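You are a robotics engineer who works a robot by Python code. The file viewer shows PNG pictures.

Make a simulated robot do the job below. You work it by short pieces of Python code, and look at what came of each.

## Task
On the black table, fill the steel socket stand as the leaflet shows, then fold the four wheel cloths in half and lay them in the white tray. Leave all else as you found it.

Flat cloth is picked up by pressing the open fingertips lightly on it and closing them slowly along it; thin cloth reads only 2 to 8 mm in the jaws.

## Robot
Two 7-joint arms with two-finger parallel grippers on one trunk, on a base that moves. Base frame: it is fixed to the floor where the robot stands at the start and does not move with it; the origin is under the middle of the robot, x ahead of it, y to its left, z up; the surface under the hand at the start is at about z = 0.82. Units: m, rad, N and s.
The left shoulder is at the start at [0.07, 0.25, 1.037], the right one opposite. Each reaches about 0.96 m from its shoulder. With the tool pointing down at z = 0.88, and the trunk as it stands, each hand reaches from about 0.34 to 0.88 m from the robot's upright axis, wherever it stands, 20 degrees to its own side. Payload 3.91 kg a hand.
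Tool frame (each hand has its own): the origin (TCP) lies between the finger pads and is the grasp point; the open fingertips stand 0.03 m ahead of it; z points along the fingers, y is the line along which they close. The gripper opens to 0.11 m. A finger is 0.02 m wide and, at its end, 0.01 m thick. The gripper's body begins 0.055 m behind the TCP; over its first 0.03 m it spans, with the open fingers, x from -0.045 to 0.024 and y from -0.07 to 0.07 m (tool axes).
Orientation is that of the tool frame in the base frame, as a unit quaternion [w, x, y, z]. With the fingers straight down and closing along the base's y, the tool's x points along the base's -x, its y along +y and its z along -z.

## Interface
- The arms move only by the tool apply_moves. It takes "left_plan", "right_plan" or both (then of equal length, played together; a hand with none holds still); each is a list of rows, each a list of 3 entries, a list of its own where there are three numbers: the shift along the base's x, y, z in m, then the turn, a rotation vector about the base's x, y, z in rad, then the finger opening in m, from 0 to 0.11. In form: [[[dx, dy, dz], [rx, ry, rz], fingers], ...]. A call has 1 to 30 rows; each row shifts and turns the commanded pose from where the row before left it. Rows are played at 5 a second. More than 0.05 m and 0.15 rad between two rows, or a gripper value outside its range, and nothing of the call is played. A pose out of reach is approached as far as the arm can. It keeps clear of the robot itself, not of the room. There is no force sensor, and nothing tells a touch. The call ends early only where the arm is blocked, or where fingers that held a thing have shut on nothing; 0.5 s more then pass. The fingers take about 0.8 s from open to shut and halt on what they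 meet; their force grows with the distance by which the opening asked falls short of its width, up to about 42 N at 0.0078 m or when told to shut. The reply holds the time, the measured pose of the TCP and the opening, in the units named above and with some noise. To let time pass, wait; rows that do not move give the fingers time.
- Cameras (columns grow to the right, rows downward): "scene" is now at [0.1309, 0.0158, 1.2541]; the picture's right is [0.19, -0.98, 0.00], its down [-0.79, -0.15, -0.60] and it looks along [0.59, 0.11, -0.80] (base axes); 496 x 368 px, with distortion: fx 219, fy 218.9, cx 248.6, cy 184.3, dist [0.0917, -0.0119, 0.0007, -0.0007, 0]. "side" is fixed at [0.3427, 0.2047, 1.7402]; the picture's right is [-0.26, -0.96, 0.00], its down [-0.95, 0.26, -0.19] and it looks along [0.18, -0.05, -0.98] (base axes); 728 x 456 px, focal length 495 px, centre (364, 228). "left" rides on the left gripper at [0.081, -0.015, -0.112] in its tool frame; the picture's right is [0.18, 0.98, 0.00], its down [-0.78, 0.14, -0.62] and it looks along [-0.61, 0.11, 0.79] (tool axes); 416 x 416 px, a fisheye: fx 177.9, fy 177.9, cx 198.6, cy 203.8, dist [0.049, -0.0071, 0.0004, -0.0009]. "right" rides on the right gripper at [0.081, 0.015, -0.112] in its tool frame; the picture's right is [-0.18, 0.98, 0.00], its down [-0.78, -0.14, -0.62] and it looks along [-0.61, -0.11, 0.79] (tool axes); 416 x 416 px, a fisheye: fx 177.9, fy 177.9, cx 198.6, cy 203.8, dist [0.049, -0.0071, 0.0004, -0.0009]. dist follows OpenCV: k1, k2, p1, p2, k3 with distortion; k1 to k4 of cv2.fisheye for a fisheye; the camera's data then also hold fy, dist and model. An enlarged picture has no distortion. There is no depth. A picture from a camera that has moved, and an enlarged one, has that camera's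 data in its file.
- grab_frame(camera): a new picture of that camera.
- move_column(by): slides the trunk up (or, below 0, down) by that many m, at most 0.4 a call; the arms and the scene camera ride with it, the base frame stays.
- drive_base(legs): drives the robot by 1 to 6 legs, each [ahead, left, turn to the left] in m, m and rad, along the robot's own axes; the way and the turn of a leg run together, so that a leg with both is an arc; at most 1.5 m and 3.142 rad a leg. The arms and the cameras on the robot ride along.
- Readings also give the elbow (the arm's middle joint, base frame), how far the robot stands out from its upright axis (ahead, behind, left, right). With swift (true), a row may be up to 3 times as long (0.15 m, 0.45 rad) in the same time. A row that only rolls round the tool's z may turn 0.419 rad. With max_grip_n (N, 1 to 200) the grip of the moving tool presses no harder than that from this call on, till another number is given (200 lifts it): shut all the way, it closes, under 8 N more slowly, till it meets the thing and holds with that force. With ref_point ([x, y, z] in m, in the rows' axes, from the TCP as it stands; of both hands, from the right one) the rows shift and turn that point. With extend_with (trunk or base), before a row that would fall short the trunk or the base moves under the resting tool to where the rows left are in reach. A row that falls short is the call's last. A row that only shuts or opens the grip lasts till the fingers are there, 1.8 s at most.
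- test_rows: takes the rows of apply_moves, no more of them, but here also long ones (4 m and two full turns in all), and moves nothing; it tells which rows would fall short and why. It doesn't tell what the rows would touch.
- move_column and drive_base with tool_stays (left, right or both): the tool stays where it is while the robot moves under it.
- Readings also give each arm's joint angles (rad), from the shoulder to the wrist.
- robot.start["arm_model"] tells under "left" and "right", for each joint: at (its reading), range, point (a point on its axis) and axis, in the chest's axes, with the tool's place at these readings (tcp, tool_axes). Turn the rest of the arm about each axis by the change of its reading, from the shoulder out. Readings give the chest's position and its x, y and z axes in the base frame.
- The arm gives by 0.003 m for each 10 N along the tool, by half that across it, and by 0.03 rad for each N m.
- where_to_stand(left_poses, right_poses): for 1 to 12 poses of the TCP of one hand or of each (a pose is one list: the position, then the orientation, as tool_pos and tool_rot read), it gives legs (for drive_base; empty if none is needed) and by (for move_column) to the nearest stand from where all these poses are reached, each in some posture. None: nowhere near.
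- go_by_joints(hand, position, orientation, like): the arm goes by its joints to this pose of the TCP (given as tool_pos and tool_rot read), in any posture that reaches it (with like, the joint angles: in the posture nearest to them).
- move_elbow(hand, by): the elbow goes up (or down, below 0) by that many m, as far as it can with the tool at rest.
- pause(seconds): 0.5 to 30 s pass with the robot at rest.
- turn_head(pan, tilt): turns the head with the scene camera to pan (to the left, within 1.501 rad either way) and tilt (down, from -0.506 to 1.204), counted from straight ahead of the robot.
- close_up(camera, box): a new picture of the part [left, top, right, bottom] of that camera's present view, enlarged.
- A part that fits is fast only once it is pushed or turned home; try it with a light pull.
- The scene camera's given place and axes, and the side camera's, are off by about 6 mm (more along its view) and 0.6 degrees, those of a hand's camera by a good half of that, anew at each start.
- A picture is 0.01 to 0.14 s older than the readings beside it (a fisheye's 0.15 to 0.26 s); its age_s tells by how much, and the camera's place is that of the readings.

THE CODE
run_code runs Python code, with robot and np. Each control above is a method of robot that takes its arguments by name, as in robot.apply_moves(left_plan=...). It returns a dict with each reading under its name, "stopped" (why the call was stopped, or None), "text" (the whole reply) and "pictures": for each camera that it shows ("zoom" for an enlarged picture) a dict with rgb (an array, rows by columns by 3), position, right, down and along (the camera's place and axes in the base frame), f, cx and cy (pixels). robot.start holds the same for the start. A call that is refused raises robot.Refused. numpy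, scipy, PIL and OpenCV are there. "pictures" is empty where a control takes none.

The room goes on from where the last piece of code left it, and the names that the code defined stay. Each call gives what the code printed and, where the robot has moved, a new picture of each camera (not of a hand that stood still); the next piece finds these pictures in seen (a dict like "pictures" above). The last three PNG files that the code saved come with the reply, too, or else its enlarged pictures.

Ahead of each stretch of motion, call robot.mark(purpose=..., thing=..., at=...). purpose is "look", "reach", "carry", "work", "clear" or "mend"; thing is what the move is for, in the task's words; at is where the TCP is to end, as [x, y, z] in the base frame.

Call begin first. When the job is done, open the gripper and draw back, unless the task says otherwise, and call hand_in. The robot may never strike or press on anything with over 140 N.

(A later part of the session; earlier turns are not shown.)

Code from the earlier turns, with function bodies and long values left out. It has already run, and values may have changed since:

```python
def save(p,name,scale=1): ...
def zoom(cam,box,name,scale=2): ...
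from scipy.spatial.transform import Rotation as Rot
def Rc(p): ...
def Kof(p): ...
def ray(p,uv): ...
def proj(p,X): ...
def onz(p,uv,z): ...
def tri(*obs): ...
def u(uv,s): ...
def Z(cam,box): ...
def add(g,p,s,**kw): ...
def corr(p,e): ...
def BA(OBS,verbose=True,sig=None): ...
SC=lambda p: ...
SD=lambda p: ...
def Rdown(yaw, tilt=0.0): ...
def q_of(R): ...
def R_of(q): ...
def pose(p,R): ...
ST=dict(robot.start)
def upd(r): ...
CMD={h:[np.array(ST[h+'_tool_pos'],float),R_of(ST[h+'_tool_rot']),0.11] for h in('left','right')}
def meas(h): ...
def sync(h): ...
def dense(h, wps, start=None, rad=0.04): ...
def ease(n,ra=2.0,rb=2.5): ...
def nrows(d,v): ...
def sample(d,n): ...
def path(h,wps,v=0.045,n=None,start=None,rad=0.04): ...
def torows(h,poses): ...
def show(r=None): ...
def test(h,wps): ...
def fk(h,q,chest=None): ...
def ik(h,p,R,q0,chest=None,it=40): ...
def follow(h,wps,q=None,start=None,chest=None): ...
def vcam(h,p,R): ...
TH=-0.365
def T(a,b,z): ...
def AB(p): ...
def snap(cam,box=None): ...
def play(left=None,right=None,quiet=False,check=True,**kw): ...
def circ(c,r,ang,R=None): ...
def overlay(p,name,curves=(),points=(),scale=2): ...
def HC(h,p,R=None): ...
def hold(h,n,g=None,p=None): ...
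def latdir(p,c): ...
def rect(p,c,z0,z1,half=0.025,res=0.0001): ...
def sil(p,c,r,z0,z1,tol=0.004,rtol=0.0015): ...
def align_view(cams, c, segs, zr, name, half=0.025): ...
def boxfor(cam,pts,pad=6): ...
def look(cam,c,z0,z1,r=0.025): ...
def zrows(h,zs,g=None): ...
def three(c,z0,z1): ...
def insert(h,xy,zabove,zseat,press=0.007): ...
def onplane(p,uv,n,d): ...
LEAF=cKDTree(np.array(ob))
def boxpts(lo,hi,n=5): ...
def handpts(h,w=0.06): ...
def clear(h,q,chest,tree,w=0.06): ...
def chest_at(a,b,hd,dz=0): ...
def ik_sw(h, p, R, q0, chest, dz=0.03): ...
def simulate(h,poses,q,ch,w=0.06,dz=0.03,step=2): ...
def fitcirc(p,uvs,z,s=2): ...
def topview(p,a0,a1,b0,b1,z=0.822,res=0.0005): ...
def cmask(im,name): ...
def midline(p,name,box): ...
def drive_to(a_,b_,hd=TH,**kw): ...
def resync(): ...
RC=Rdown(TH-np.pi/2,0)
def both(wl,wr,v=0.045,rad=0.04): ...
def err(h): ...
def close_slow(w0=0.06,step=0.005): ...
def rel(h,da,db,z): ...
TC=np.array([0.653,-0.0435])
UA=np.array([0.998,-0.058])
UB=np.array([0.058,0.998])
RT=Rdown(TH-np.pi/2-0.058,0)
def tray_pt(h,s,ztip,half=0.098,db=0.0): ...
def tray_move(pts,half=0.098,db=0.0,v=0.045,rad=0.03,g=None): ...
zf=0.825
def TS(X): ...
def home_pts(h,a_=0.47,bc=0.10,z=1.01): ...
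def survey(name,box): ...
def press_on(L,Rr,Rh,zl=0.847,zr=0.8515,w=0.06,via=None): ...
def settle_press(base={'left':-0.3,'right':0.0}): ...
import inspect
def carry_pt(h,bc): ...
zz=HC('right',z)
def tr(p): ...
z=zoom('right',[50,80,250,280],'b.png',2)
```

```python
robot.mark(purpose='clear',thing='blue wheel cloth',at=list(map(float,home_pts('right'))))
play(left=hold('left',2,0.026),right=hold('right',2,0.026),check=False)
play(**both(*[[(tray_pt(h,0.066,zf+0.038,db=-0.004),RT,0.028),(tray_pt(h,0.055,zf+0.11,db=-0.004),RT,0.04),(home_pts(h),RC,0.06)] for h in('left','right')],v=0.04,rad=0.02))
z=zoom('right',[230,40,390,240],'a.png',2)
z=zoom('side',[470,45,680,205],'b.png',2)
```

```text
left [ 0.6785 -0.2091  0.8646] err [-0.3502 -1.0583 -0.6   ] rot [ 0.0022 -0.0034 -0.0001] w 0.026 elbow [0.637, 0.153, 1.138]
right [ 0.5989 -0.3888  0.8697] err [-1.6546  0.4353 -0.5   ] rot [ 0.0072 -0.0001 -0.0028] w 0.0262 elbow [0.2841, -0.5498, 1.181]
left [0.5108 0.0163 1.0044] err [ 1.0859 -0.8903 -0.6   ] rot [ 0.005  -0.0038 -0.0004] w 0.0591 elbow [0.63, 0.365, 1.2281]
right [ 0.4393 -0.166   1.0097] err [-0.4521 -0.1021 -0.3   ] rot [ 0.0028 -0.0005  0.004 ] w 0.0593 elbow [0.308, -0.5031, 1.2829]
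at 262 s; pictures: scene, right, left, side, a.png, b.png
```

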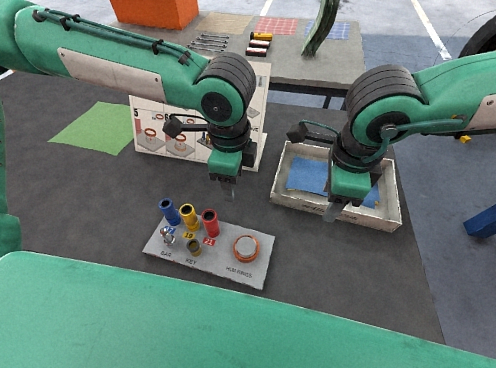

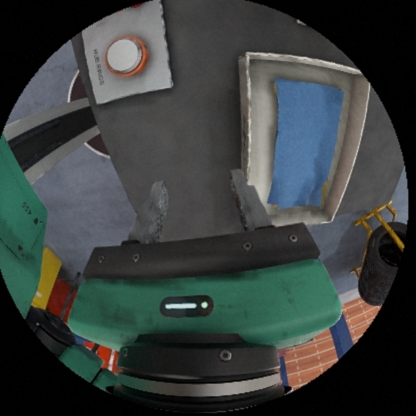

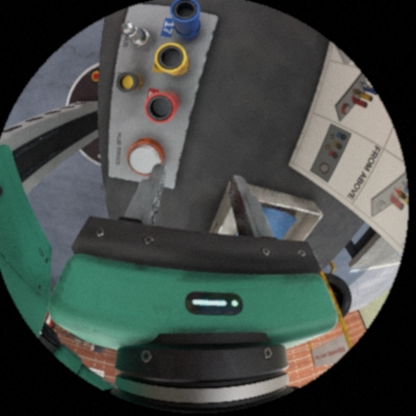

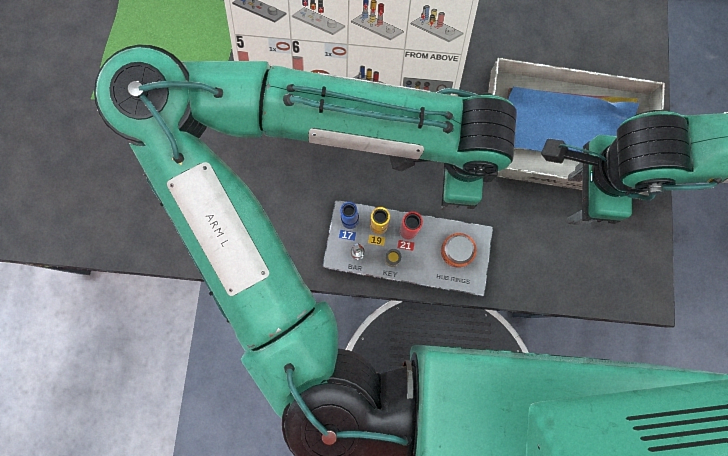

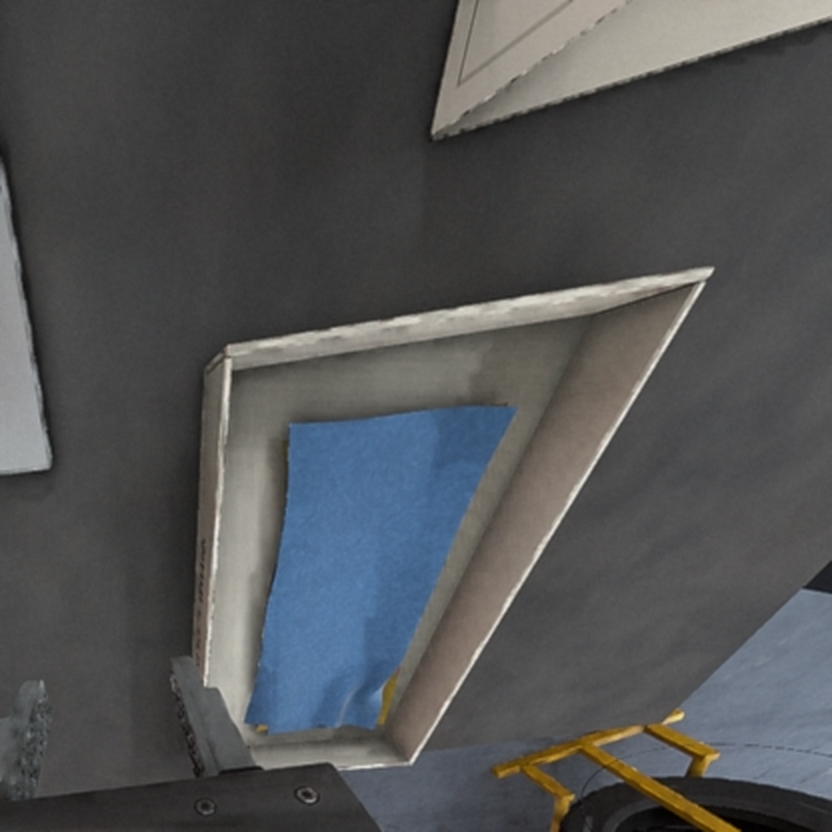

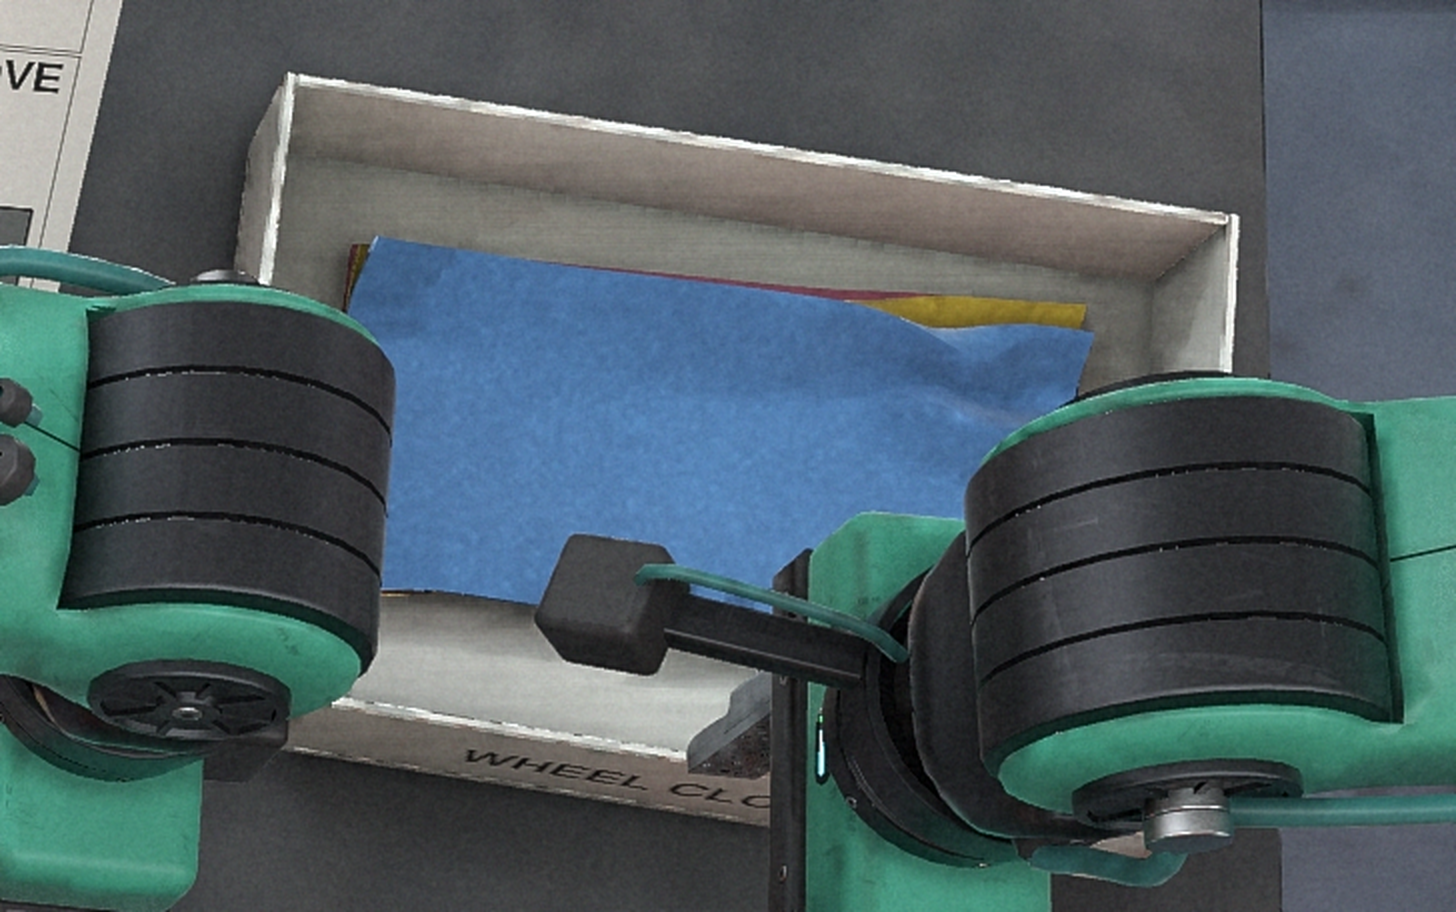

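```python
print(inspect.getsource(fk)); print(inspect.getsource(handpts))
print(AB(LEAF.data.T).shape if False else np.array([AB(p) for p in LEAF.data]).min(0),np.array([AB(p) for p in LEAF.data]).max(0))
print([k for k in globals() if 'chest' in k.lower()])
```

```text
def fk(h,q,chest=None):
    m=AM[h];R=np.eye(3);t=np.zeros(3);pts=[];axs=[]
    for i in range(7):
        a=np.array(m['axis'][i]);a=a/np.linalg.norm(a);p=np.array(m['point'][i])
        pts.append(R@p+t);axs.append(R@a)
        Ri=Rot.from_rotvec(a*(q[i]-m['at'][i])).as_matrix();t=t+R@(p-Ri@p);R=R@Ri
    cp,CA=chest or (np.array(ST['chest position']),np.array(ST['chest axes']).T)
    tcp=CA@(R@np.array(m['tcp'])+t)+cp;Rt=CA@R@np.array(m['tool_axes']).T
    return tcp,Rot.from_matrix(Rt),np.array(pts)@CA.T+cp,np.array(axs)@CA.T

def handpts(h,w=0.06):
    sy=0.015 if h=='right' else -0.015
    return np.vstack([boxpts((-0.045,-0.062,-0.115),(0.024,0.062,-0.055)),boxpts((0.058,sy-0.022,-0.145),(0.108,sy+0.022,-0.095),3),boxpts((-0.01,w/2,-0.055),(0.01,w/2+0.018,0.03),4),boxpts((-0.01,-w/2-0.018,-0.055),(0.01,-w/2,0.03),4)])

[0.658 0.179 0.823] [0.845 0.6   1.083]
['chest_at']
at 262 s; pictures: none, as the robot has not moved
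```

```python
def ch_(a_,b_,dh=0): return (T(a_+0.004,b_,1.1333),Rot.from_euler('z',TH+dh).as_matrix())
qr=np.array(ST['right_joint angles']);ql=np.array(ST['left_joint angles'])
for bb_ in(0.80,0.86,0.92):
    print('base b',bb_)
    ch=ch_(0.075,bb_)
    ps=[(T(0.47,bb_-0.088,1.01),RC,0.06),(T(0.60,(bb_-0.088+0.68)/2,0.97),RC,0.06),(T(0.755,0.68,0.93),RC,0.06),(T(0.755,0.68,0.852),RC,0.06),(T(0.755,0.68,0.995),RC,0.06),(T(0.64,(bb_-0.088+0.68)/2,1.04),RC,0.06),(T(0.53,bb_-0.088,1.09),RC,0.06)]
    q=qr
    for p,R,g in ps:
        q,e=ik_sw('right',p,R,q,ch,0.06);c=clear('right',q,ch,LEAF)
        print(AB(p).round(3),round(e,3),q.round(2),{k:round(float(v),3) for k,v in c.items()},AB(fk('right',q,ch)[2][3]).round(2))
    q=ql
    for p in(T(0.755,0.87,0.93),T(0.755,0.87,0.85)):
        q,e=ik_sw('left',p,RC,q,ch,0.04);print('left',round(e,3),q.round(2))
```

```text
base b 0.8
[0.47  0.712 1.01 ] 0.0 [ 1.85  0.59 -1.65  2.25 -1.34  1.49  0.07] {'upper': 0.295, 'fore': 0.308, 'wrist': 0.3, 'neck': 0.288, 'hand': 0.224} [0.48 0.34 1.23]
[0.6   0.696 0.97 ] 0.0 [ 1.79  0.58 -1.77  1.91 -1.42  1.44 -0.27] {'upper': 0.277, 'fore': 0.192, 'wrist': 0.17, 'neck': 0.16, 'hand': 0.109} [0.48 0.35 1.21]
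[0.755 0.68  0.93 ] 0.0 [ 1.73  0.41 -1.87  1.36 -1.38  1.38 -0.66] {'upper': 0.24, 'fore': 0.056, 'wrist': 0.034, 'neck': 0.039, 'hand': 0.035} [0.52 0.41 1.19]
[0.755 0.68  0.852] 0.0 [ 1.62  0.4  -1.91  1.33 -1.44  1.27 -0.66] {'upper': 0.215, 'fore': 0.028, 'wrist': 0.016, 'neck': 0.035, 'hand': 0.035} [0.52 0.41 1.15]
[0.755 0.68  0.995] 0.0 [ 1.81  0.42 -1.84  1.35 -1.32  1.46 -0.68] {'upper': 0.261, 'fore': 0.094, 'wrist': 0.072, 'neck': 0.054, 'hand': 0.035} [0.51 0.41 1.22]
[0.64  0.696 1.04 ] 0.0 [ 1.89  0.54 -1.74  1.75 -1.3   1.52 -0.39] {'upper': 0.296, 'fore': 0.197, 'wrist': 0.174, 'neck': 0.16, 'hand': 0.109} [0.48 0.36 1.24]
[0.53  0.712 1.09 ] 0.0 [ 1.96  0.58 -1.61  2.02 -1.19  1.59 -0.13] {'upper': 0.324, 'fore': 0.306, 'wrist': 0.29, 'neck': 0.276, 'hand': 0.213} [0.46 0.35 1.27]
left 0.0 [ 1.66  0.33 -1.77  1.31  1.7  -1.44 -0.61]
left 0.0 [ 1.56  0.31 -1.82  1.28  1.64 -1.33 -0.61]
base b 0.86
[0.47  0.772 1.01 ] 0.0 [ 1.85  0.59 -1.65  2.25 -1.34  1.49  0.07] {'upper': 0.295, 'fore': 0.31, 'wrist': 0.322, 'neck': 0.312, 'hand': 0.257} [0.48 0.4  1.23]
[0.6   0.726 0.97 ] 0.0 [ 1.8   0.65 -1.79  1.94 -1.42  1.44 -0.31] {'upper': 0.291, 'fore': 0.204, 'wrist': 0.184, 'neck': 0.175, 'hand': 0.126} [0.47 0.38 1.21]
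[0.755 0.68  0.93 ] 0.0 [ 1.73  0.53 -1.88  1.4  -1.39  1.38 -0.74] {'upper': 0.256, 'fore': 0.057, 'wrist': 0.034, 'neck': 0.039, 'hand': 0.035} [0.5  0.42 1.19]
[0.755 0.68  0.852] 0.0 [ 1.63  0.51 -1.91  1.38 -1.46  1.27 -0.73] {'upper': 0.231, 'fore': 0.031, 'wrist': 0.016, 'neck': 0.035, 'hand': 0.035} [0.5  0.43 1.15]
[0.755 0.68  0.995] 0.0 [ 1.83  0.53 -1.86  1.4  -1.32  1.46 -0.75] {'upper': 0.278, 'fore': 0.095, 'wrist': 0.072, 'neck': 0.054, 'hand': 0.035} [0.49 0.42 1.22]
[0.64  0.726 1.04 ] 0.0 [ 1.9   0.6  -1.76  1.78 -1.3   1.52 -0.43] {'upper': 0.308, 'fore': 0.209, 'wrist': 0.188, 'neck': 0.175, 'hand': 0.126} [0.47 0.4  1.24]
[0.53  0.772 1.09 ] 0.0 [ 1.97  0.58 -1.61  2.02 -1.19  1.59 -0.13] {'upper': 0.324, 'fore': 0.314, 'wrist': 0.313, 'neck': 0.302, 'hand': 0.248} [0.46 0.41 1.27]
left 0.0 [ 1.66  0.2  -1.77  1.22  1.72 -1.44 -0.57]
left 0.0 [ 1.56  0.18 -1.83  1.18  1.67 -1.33 -0.58]
base b 0.92
[0.47  0.832 1.01 ] 0.0 [ 1.85  0.59 -1.65  2.25 -1.34  1.49  0.07] {'upper': 0.295, 'fore': 0.311, 'wrist': 0.352, 'neck': 0.345, 'hand': 0.296} [0.48 0.46 1.23]
[0.6   0.756 0.97 ] 0.0 [ 1.82  0.72 -1.81  1.96 -1.42  1.44 -0.37] {'upper': 0.306, 'fore': 0.218, 'wrist': 0.2, 'neck': 0.194, 'hand': 0.147} [0.45 0.42 1.21]
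[0.755 0.68  0.93 ] 0.0 [ 1.75  0.63 -1.9   1.42 -1.39  1.38 -0.82] {'upper': 0.275, 'fore': 0.057, 'wrist': 0.034, 'neck': 0.039, 'hand': 0.035} [0.47 0.45 1.19]
[0.755 0.68  0.852] 0.0 [ 1.63  0.62 -1.92  1.39 -1.46  1.27 -0.82] {'upper': 0.249, 'fore': 0.033, 'wrist': 0.016, 'neck': 0.035, 'hand': 0.035} [0.48 0.45 1.15]
[0.755 0.68  0.995] 0.0 [ 1.85  0.63 -1.89  1.41 -1.33  1.46 -0.84] {'upper': 0.297, 'fore': 0.095, 'wrist': 0.072, 'neck': 0.054, 'hand': 0.035} [0.47 0.45 1.22]
[0.64  0.756 1.04 ] 0.0 [ 1.92  0.67 -1.78  1.8  -1.3   1.52 -0.48] {'upper': 0.322, 'fore': 0.223, 'wrist': 0.204, 'neck': 0.194, 'hand': 0.147} [0.45 0.44 1.24]
[0.53  0.832 1.09 ] 0.0 [ 1.97  0.58 -1.61  2.02 -1.19  1.59 -0.13] {'upper': 0.324, 'fore': 0.322, 'wrist': 0.343, 'neck': 0.335, 'hand': 0.287} [0.46 0.47 1.27]
left 0.0 [ 1.66  0.05 -1.78  1.09  1.75 -1.43 -0.56]
left 0.0 [ 1.56  0.03 -1.85  1.05  1.71 -1.33 -0.57]
at 262 s; pictures: none, as the robot has not moved
```

```python
robot.mark(purpose='reach',thing='green wheel cloth',at=list(map(float,T(0.755,0.683,0.852))))
drive_to(0.075,0.87);resync()
for h in('left','right'): print(h,AB(CMD[h][0]),(CMD[h][1]*RC.inv()).as_rotvec(),CMD[h][2])
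survey('green',(0.58,0.93,0.60,0.935))
z=zoom('side',[470,45,680,205],'b.png',2)
```

```text
stopped None base [0.0821 0.8629] -0.02100000000000002 clock 266.1
left [0.479  0.9548 1.0054] [ 0.0032 -0.0019 -0.041 ] 0.06
right [0.4705 0.7585 1.0096] [ 0.0011  0.0004 -0.038 ] 0.06
right cam
green b 0.6480 near 0.6195 far 0.8705 mid 0.7450
green b 0.6610 near 0.6205 far 0.8715 mid 0.7460
green b 0.6730 near 0.6230 far 0.8730 mid 0.7480
green b 0.7600 near 0.6290 far 0.8850 mid 0.7570
green b 0.8470 near 0.6330 far 0.8055 mid 0.7193
green b 0.8590 near 0.6320 far 0.7885 mid 0.7103
green b 0.8720 near 0.6300 far 0.7705 mid 0.7003
edges 0.6330000000000333 0.8870000000000053
left cam
green b 0.7255 near 0.7130 far 0.8765 mid 0.7948
green b 0.7385 near 0.7025 far 0.8785 mid 0.7905
green b 0.7505 near 0.6930 far 0.8805 mid 0.7868
green b 0.7975 near 0.6535 far 0.8795 mid 0.7665
green b 0.8445 near 0.6290 far 0.8775 mid 0.7533
green b 0.8565 near 0.6275 far 0.8755 mid 0.7515
green b 0.8695 near 0.6260 far 0.8760 mid 0.7510
edges 0.7105000000000248 0.8845000000000056
at 266 s; pictures: scene, right, left, side, a.png, b.png
```

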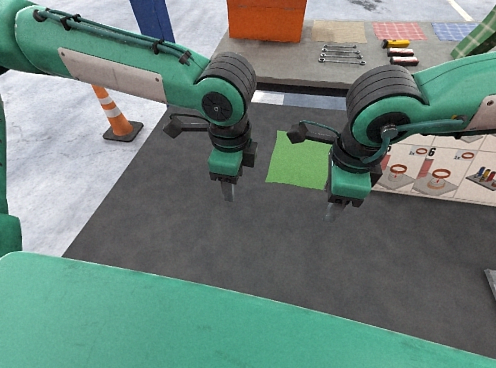

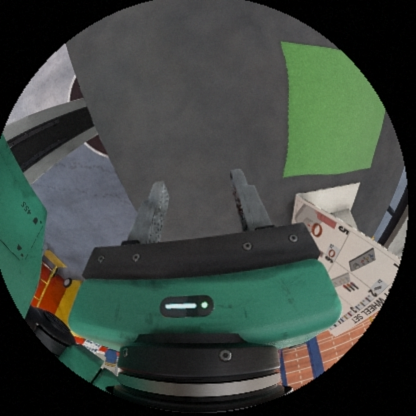

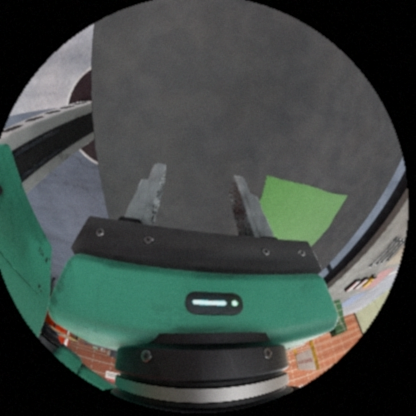

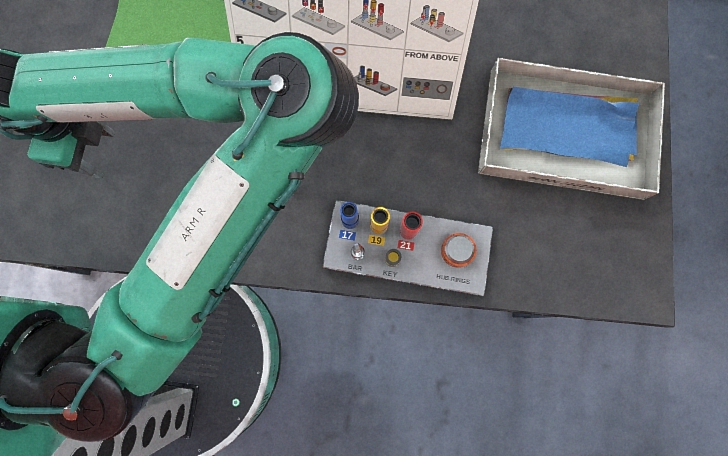

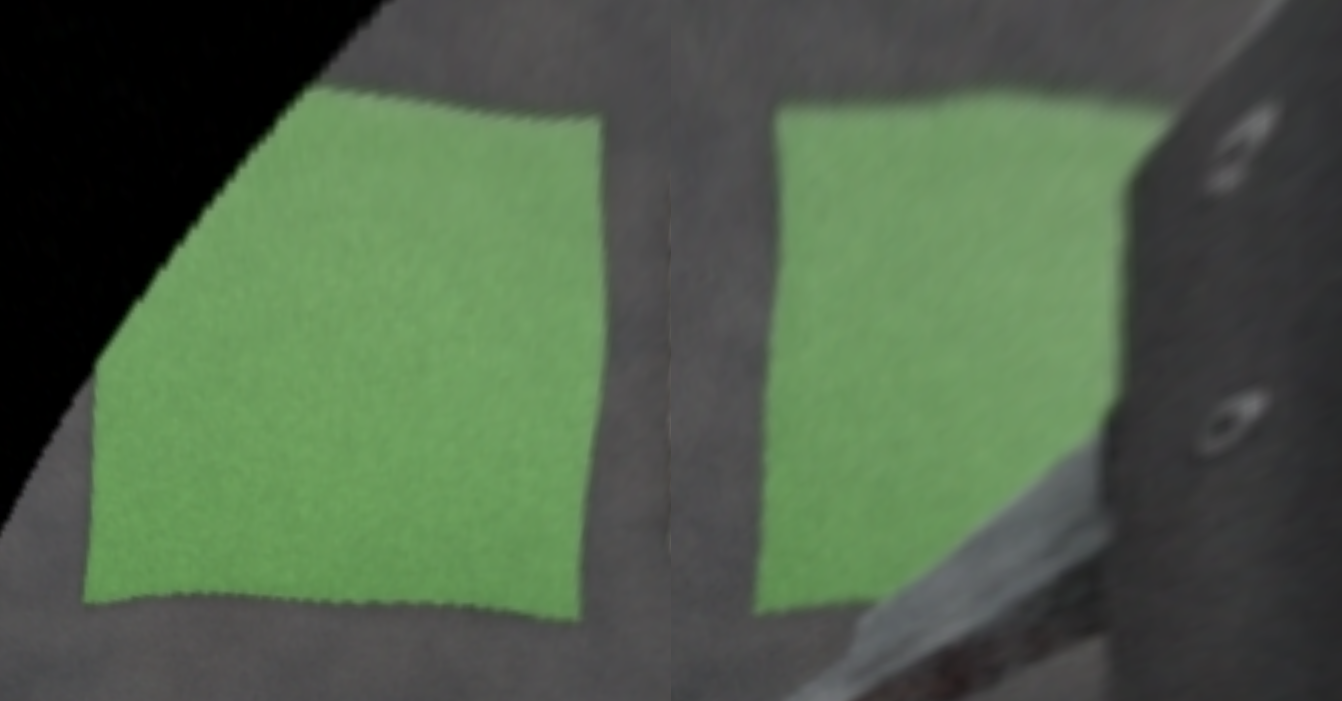

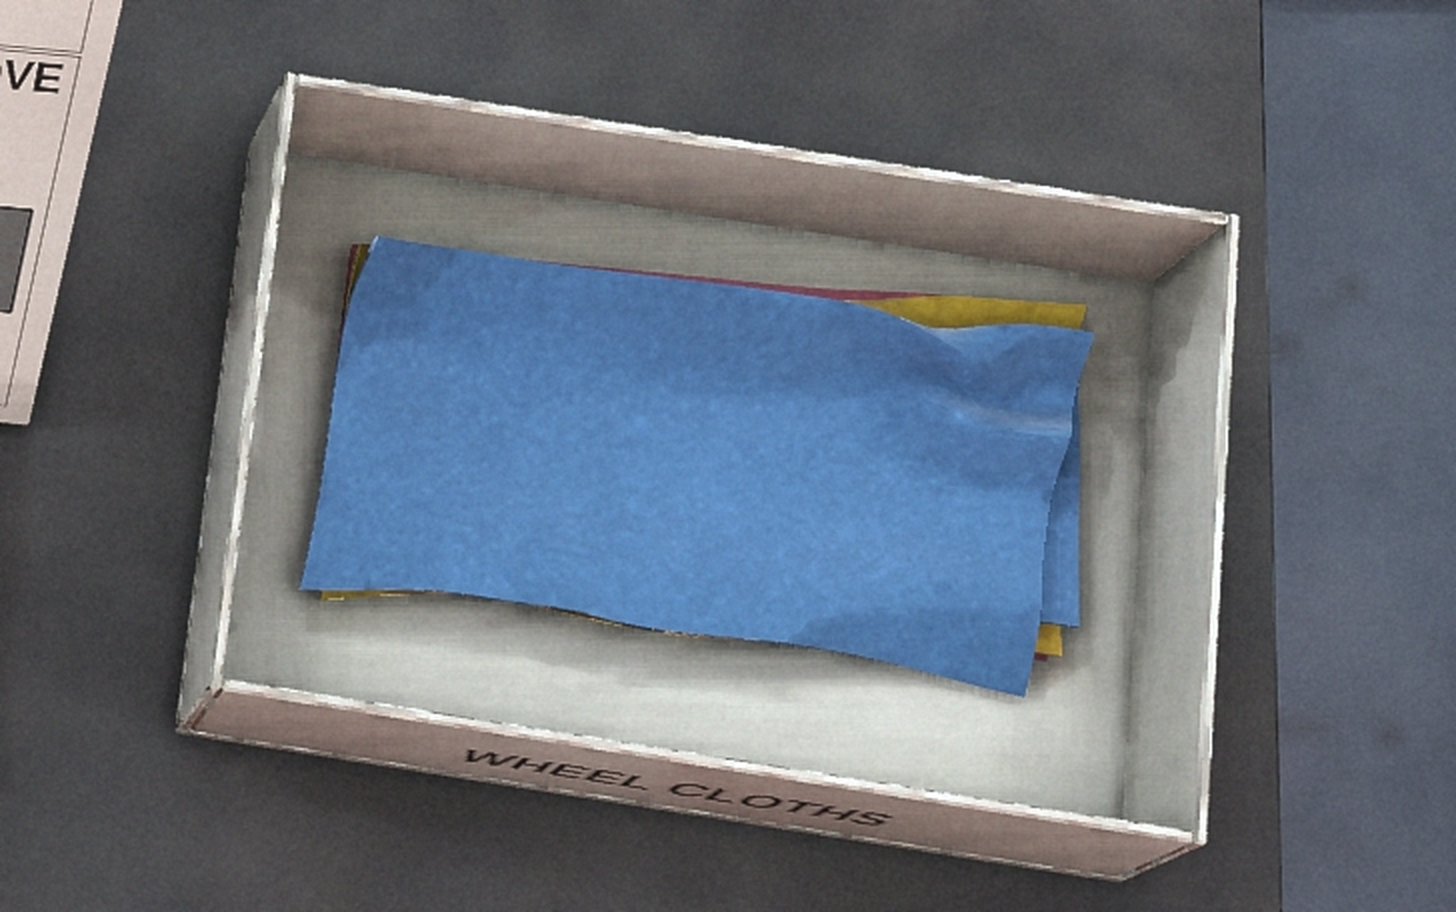

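```python
z=zoom('right',[275,160,395,280],'a.png',2)
zz=HC('right',z)
RG=Rot.from_euler('z',-0.04)*RC
ua=T(1,0,0)
RGr=Rot.from_rotvec(-0.09*ua)*RG
print('tool z',AB(RGr.apply([0,0,1])))
L=(0.752,0.857);Rr=(0.7475,0.669)
m=both([(T(L[0],L[1],0.925),RG,0.06)],[(T(0.66,0.71,0.955),RGr,0.06),(T(Rr[0],Rr[1],0.929),RGr,0.06)])
mm={h:m[h]+[(T(c[0],c[1],zq),m[h][-1][1],0.06) for zq in(0.89,0.85)] for h,c in(('left',L),('right',Rr))}
print(robot.test_rows(left_plan=torows('left',mm['left']),right_plan=torows('right',mm['right']))['text'][:600])
simulate('right',mm['right'],np.array(ST['right_joint angles']),None,dz=0.06,step=1)
```

```text
tool z [ 0.     -0.0899 -0.996 ]
every row is in reach
[0.481 0.756 1.007] 0.0 [ 1.85  0.62 -1.67  2.25 -1.35  1.48  0.06] hand 0.237 other 0.388
[0.512 0.748 0.998] 0.0 [ 1.84  0.62 -1.71  2.17 -1.38  1.49 -0.03] hand 0.208 other 0.383
[0.554 0.737 0.986] 0.0 [ 1.82  0.62 -1.74  2.06 -1.41  1.49 -0.13] hand 0.17 other 0.379
[0.595 0.727 0.974] 0.0 [ 1.8   0.61 -1.78  1.95 -1.43  1.5  -0.24] hand 0.134 other 0.376
[0.637 0.716 0.962] 0.0 [ 1.78  0.58 -1.8   1.82 -1.45  1.5  -0.34] hand 0.097 other 0.375
[0.677 0.701 0.95 ] 0.0 [ 1.76  0.56 -1.82  1.69 -1.47  1.49 -0.45] hand 0.064 other 0.374
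[0.716 0.684 0.938] 0.0 [ 1.75  0.54 -1.85  1.56 -1.47  1.46 -0.56] hand 0.044 other 0.374
[0.74  0.673 0.931] 0.0 [ 1.74  0.52 -1.86  1.47 -1.46  1.45 -0.63] hand 0.033 other 0.375
[0.748 0.669 0.929] 0.0 [ 1.73  0.52 -1.87  1.44 -1.46  1.44 -0.65] hand 0.03 other 0.375
[0.748 0.669 0.89 ] 0.0 [ 1.68  0.51 -1.89  1.43 -1.5   1.39 -0.65] hand 0.031 other 0.363
[0.748 0.669 0.85 ] 0.0 [ 1.62  0.5  -1.91  1.41 -1.53  1.34 -0.64] wrist 0.023 other 0.352
at 266 s; pictures: scene, side, a.png
```

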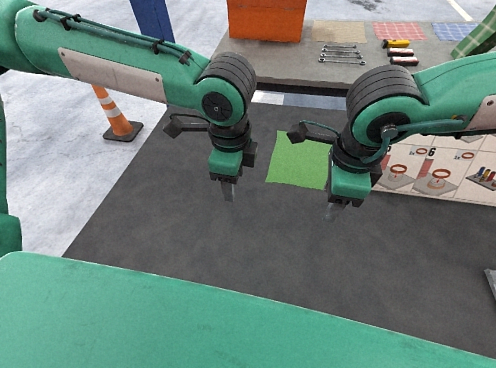

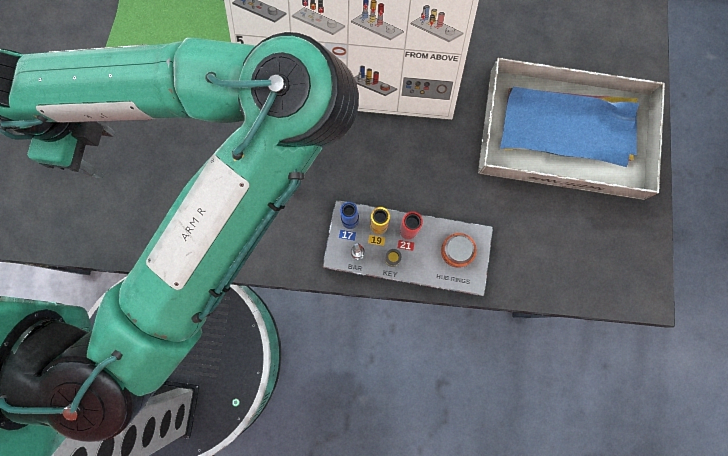

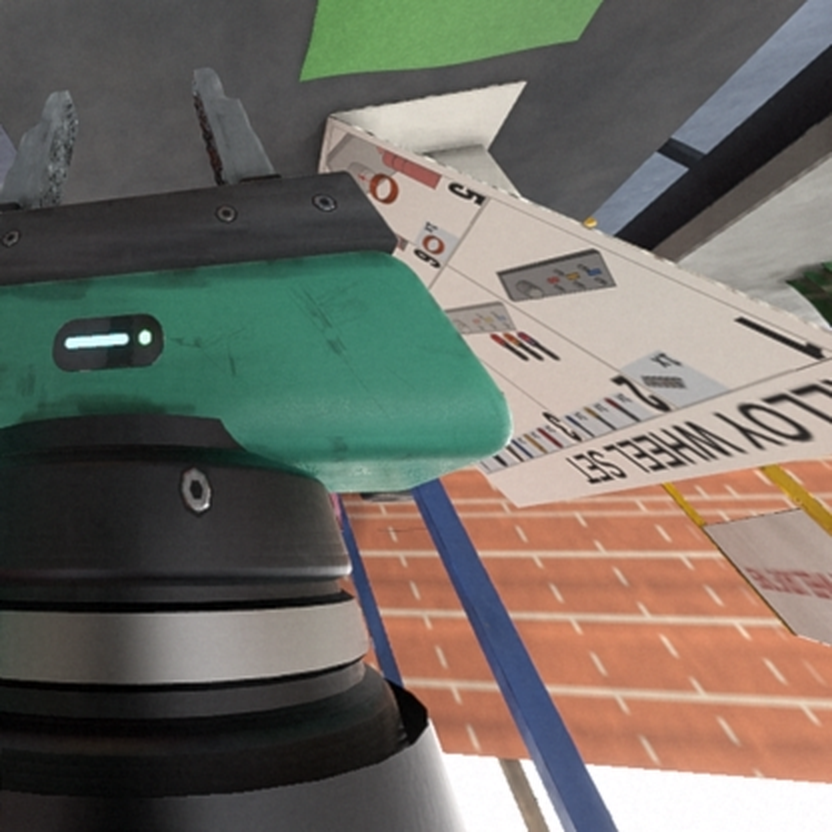

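```python
for px in((329,116),(526,82),(300,80)):
    print(AB(onz(zz,(px[0]/2,px[1]/2),0.824)))
# the slanted edge: intersect with the leaflet's face
n=T(1,0,0)*(1.083-0.823)-np.array([0,0,1])*(0.805-0.658);p0=T(0.658,0.5,0.823)
for px in((520,197),(650,250),(800,322)):
    o,d=ray(zz,(px[0]/2,px[1]/2));print(AB(o+d*((p0-o)@n)/(d@n)))
```

```text
[0.6544 0.5949 0.824 ]
[0.8427 0.5964 0.824 ]
[0.6196 0.6477 0.824 ]
[0.7317 0.5938 0.9533]
[0.7597 0.596  1.0029]
[0.7831 0.5914 1.0442]
at 266 s; pictures: none, as the robot has not moved
```

```python
RGr=Rot.from_rotvec(-0.08*ua)*RG
L=(0.752,0.857);Rr=(0.7485,0.667)
m=both([(T(L[0],L[1],0.925),RG,0.06)],[(T(0.66,0.71,0.955),RGr,0.06),(T(Rr[0],Rr[1],0.929),RGr,0.06)])
play(**m)
survey('green',(0.58,0.93,0.60,0.935))
z=zoom('scene',[230,40,430,190],'b.png',2)
```

```text
left [1.0088 0.5313 0.9241] err [ 0.4334 -0.8182 -0.9   ] rot [ 0.0011 -0.0017 -0.0009] w 0.0591 elbow [0.932, 0.8941, 1.1621]
right [0.9364 0.3569 0.9289] err [-0.8768  1.016  -0.1   ] rot [0.0027 0.0007 0.0002] w 0.0593 elbow [0.6109, 0.2179, 1.2058]
right cam
green b 0.6480 near 0.6190 far 0.8720 mid 0.7455
green b 0.6610 near 0.6210 far 0.8725 mid 0.7468
green b 0.6730 near 0.6225 far 0.8725 mid 0.7475
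green b 0.7375 near 0.6290 far 0.8820 mid 0.7555
green b 0.8020 near 0.6310 far 0.8825 mid 0.7568
green b 0.8140 near 0.6320 far 0.8650 mid 0.7485
green b 0.8270 near 0.6330 far 0.8150 mid 0.7240
edges 0.6330000000000333 0.8420000000000103
left cam
green b 0.7235 near 0.6255 far 0.8380 mid 0.7318
green b 0.7365 near 0.6255 far 0.8325 mid 0.7290
green b 0.7485 near 0.6260 far 0.8260 mid 0.7260
green b 0.7993 near 0.6285 far 0.8795 mid 0.7540
green b 0.8500 near 0.6310 far 0.8765 mid 0.7538
green b 0.8620 near 0.6300 far 0.8765 mid 0.7533
green b 0.8750 near 0.6285 far 0.8765 mid 0.7525
edges 0.708500000000025 0.890000000000005
at 268 s; pictures: scene, right, left, side, a.png, b.png
```

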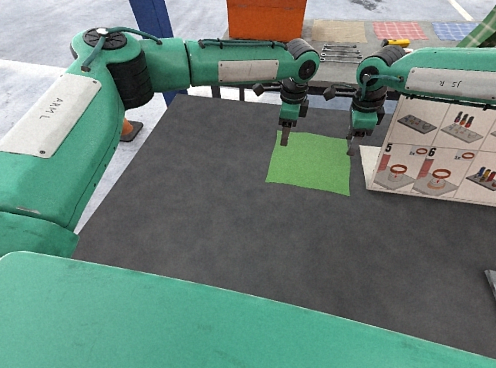

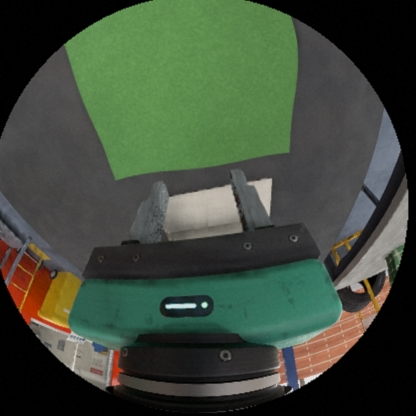

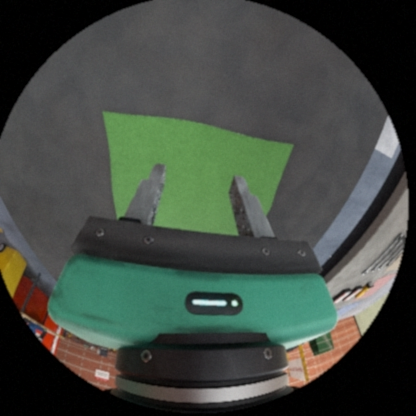

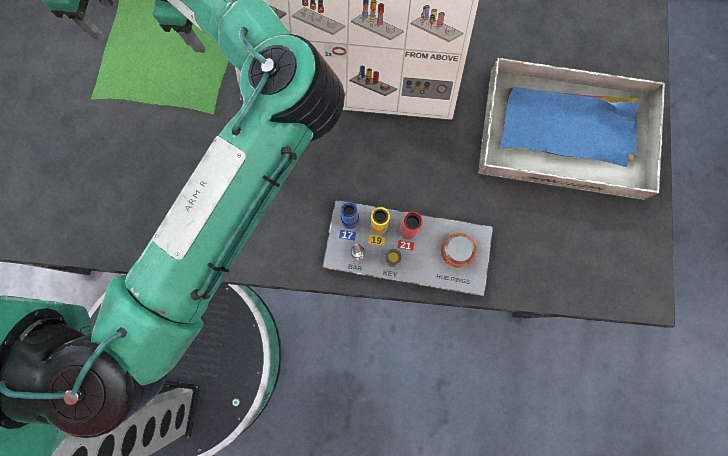

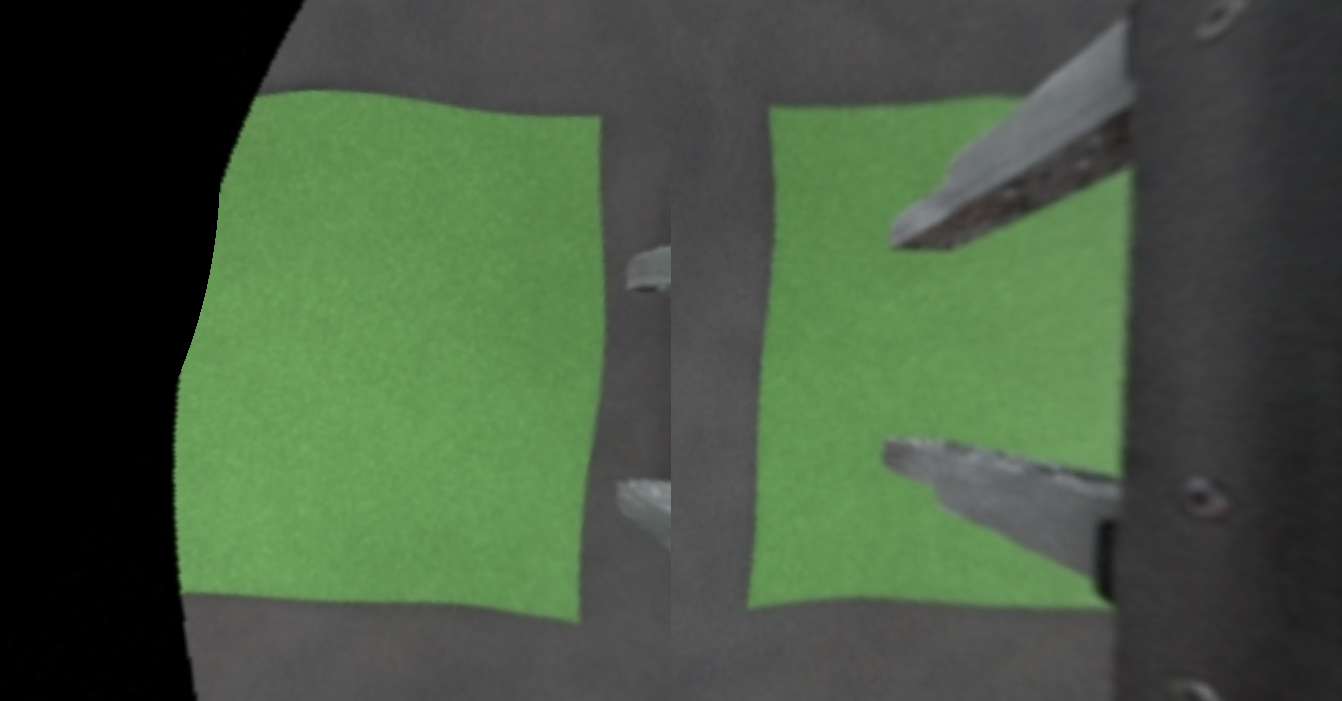

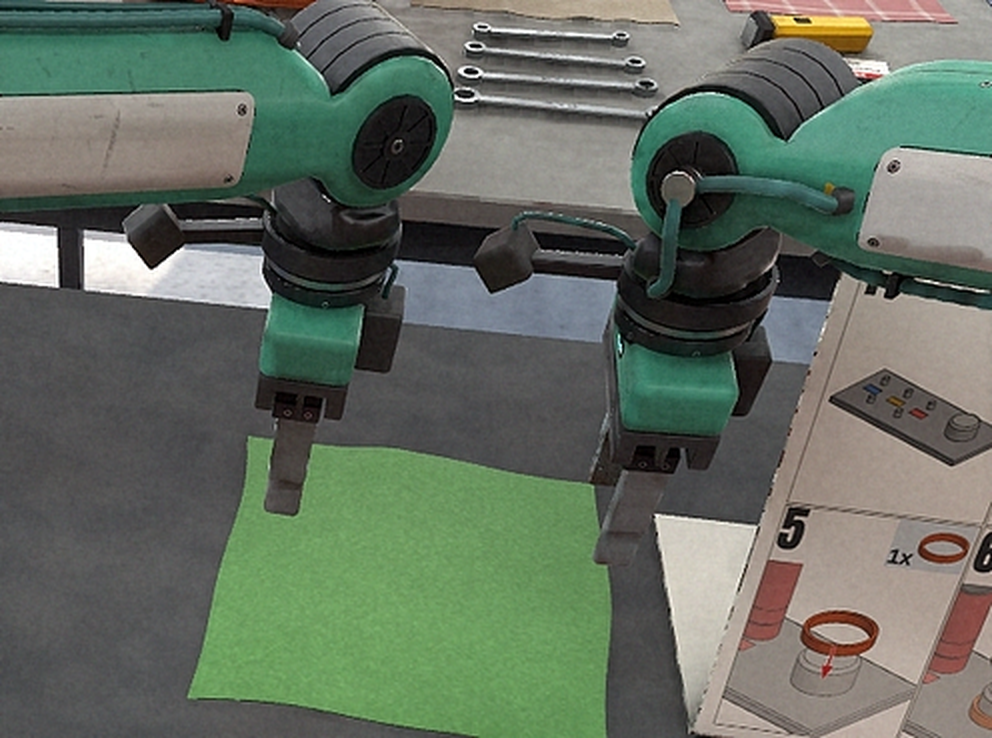

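```python
L=(0.7533,0.8625);Rr=(0.7475,0.666)
mv={}
for h,c,z,R_ in(('left',L,0.8462,RG),('right',Rr,0.8532,RGr)):
    mv[h]=[(T(c[0],c[1],zz),R_,0.06) for zz in(z+0.05,z+0.025,z+0.01,z+0.004,z)]
play(**mv)
print(err('left'),err('right'))
z=zoom('scene',[250,60,430,195],'b.png',2)
```

```text
left [1.0119 0.5363 0.8469] err [ 0.3558 -0.4918  0.7   ] rot [ 0.0011 -0.0017 -0.0009] w 0.0591 elbow [0.932, 0.8921, 1.1218]
right [0.9352 0.3564 0.8541] err [-0.7857  1.0932  0.9   ] rot [ 0.0011 -0.0004  0.0002] w 0.0593 elbow [0.6221, 0.2212, 1.1721]
[ 0.3558 -0.4918  0.7   ] [-0.7857  1.0932  0.9   ]
at 270 s; pictures: scene, right, left, side, b.png
```

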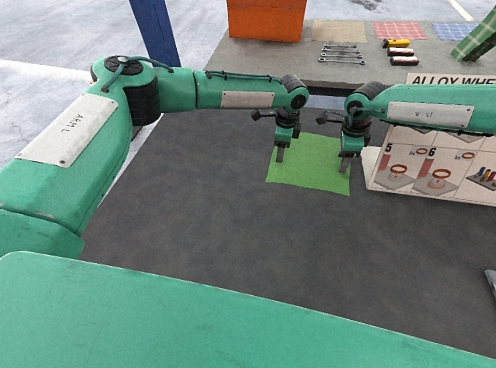

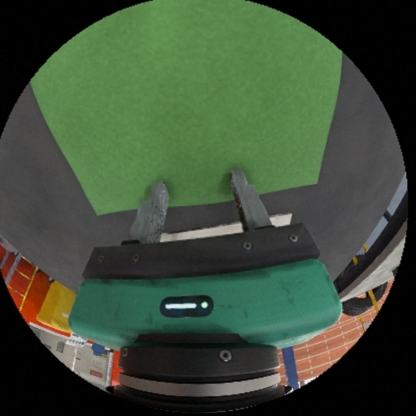

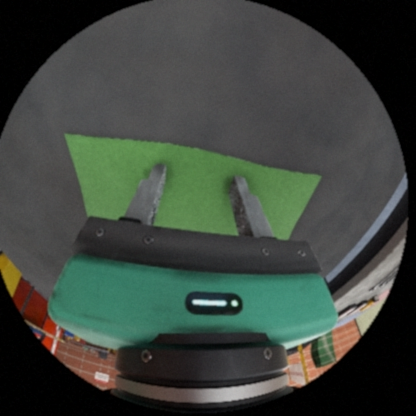

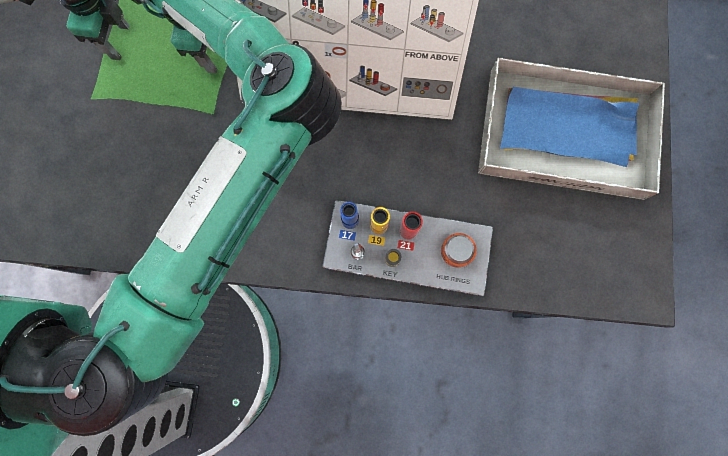

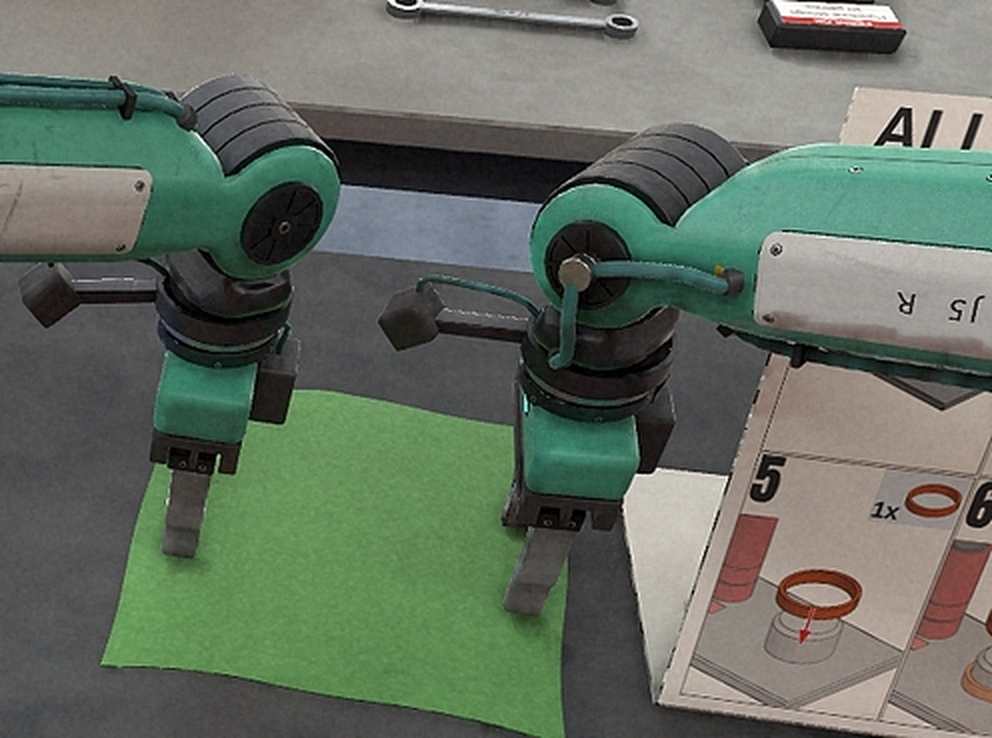

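```python
play(left=zrows('left',[0.8455]),right=zrows('right',[0.8522]),check=False)
e={h:err(h)[2] for h in('left','right')};print(e)
if all(0.9<v<2.8 for v in e.values()):
    robot.mark(purpose='work',thing='green wheel cloth',at=list(map(float,CMD['right'][0])))
    close_slow()
    z=zoom('scene',[255,110,375,200],'a.png',2)
```

```text
left [1.0119 0.5362 0.8468] err [ 0.3558 -0.5918  1.3   ] rot [ 0.0011 -0.0017 -0.0009] w 0.0591 elbow [0.932, 0.891, 1.1219]
right [0.9352 0.3564 0.854 ] err [-0.7857  1.0932  1.8   ] rot [ 0.0011 -0.0004  0.0002] w 0.0593 elbow [0.6219, 0.221, 1.1709]
{'left': np.float64(1.2999999999999678), 'right': np.float64(1.8000000000000238)}
left [1.0117 0.5364 0.8468] err [ 0.1558 -0.3918  1.3   ] rot [-0.0017 -0.0011 -0.0037] w 0.0023 elbow [0.9319, 0.8918, 1.1211]
right [0.9349 0.3566 0.854 ] err [-1.0857  1.2932  1.8   ] rot [ 0.0006 -0.0031  0.002 ] w 0.0023 elbow [0.6219, 0.221, 1.1709]
at 275 s; pictures: scene, right, left, side, a.png
```

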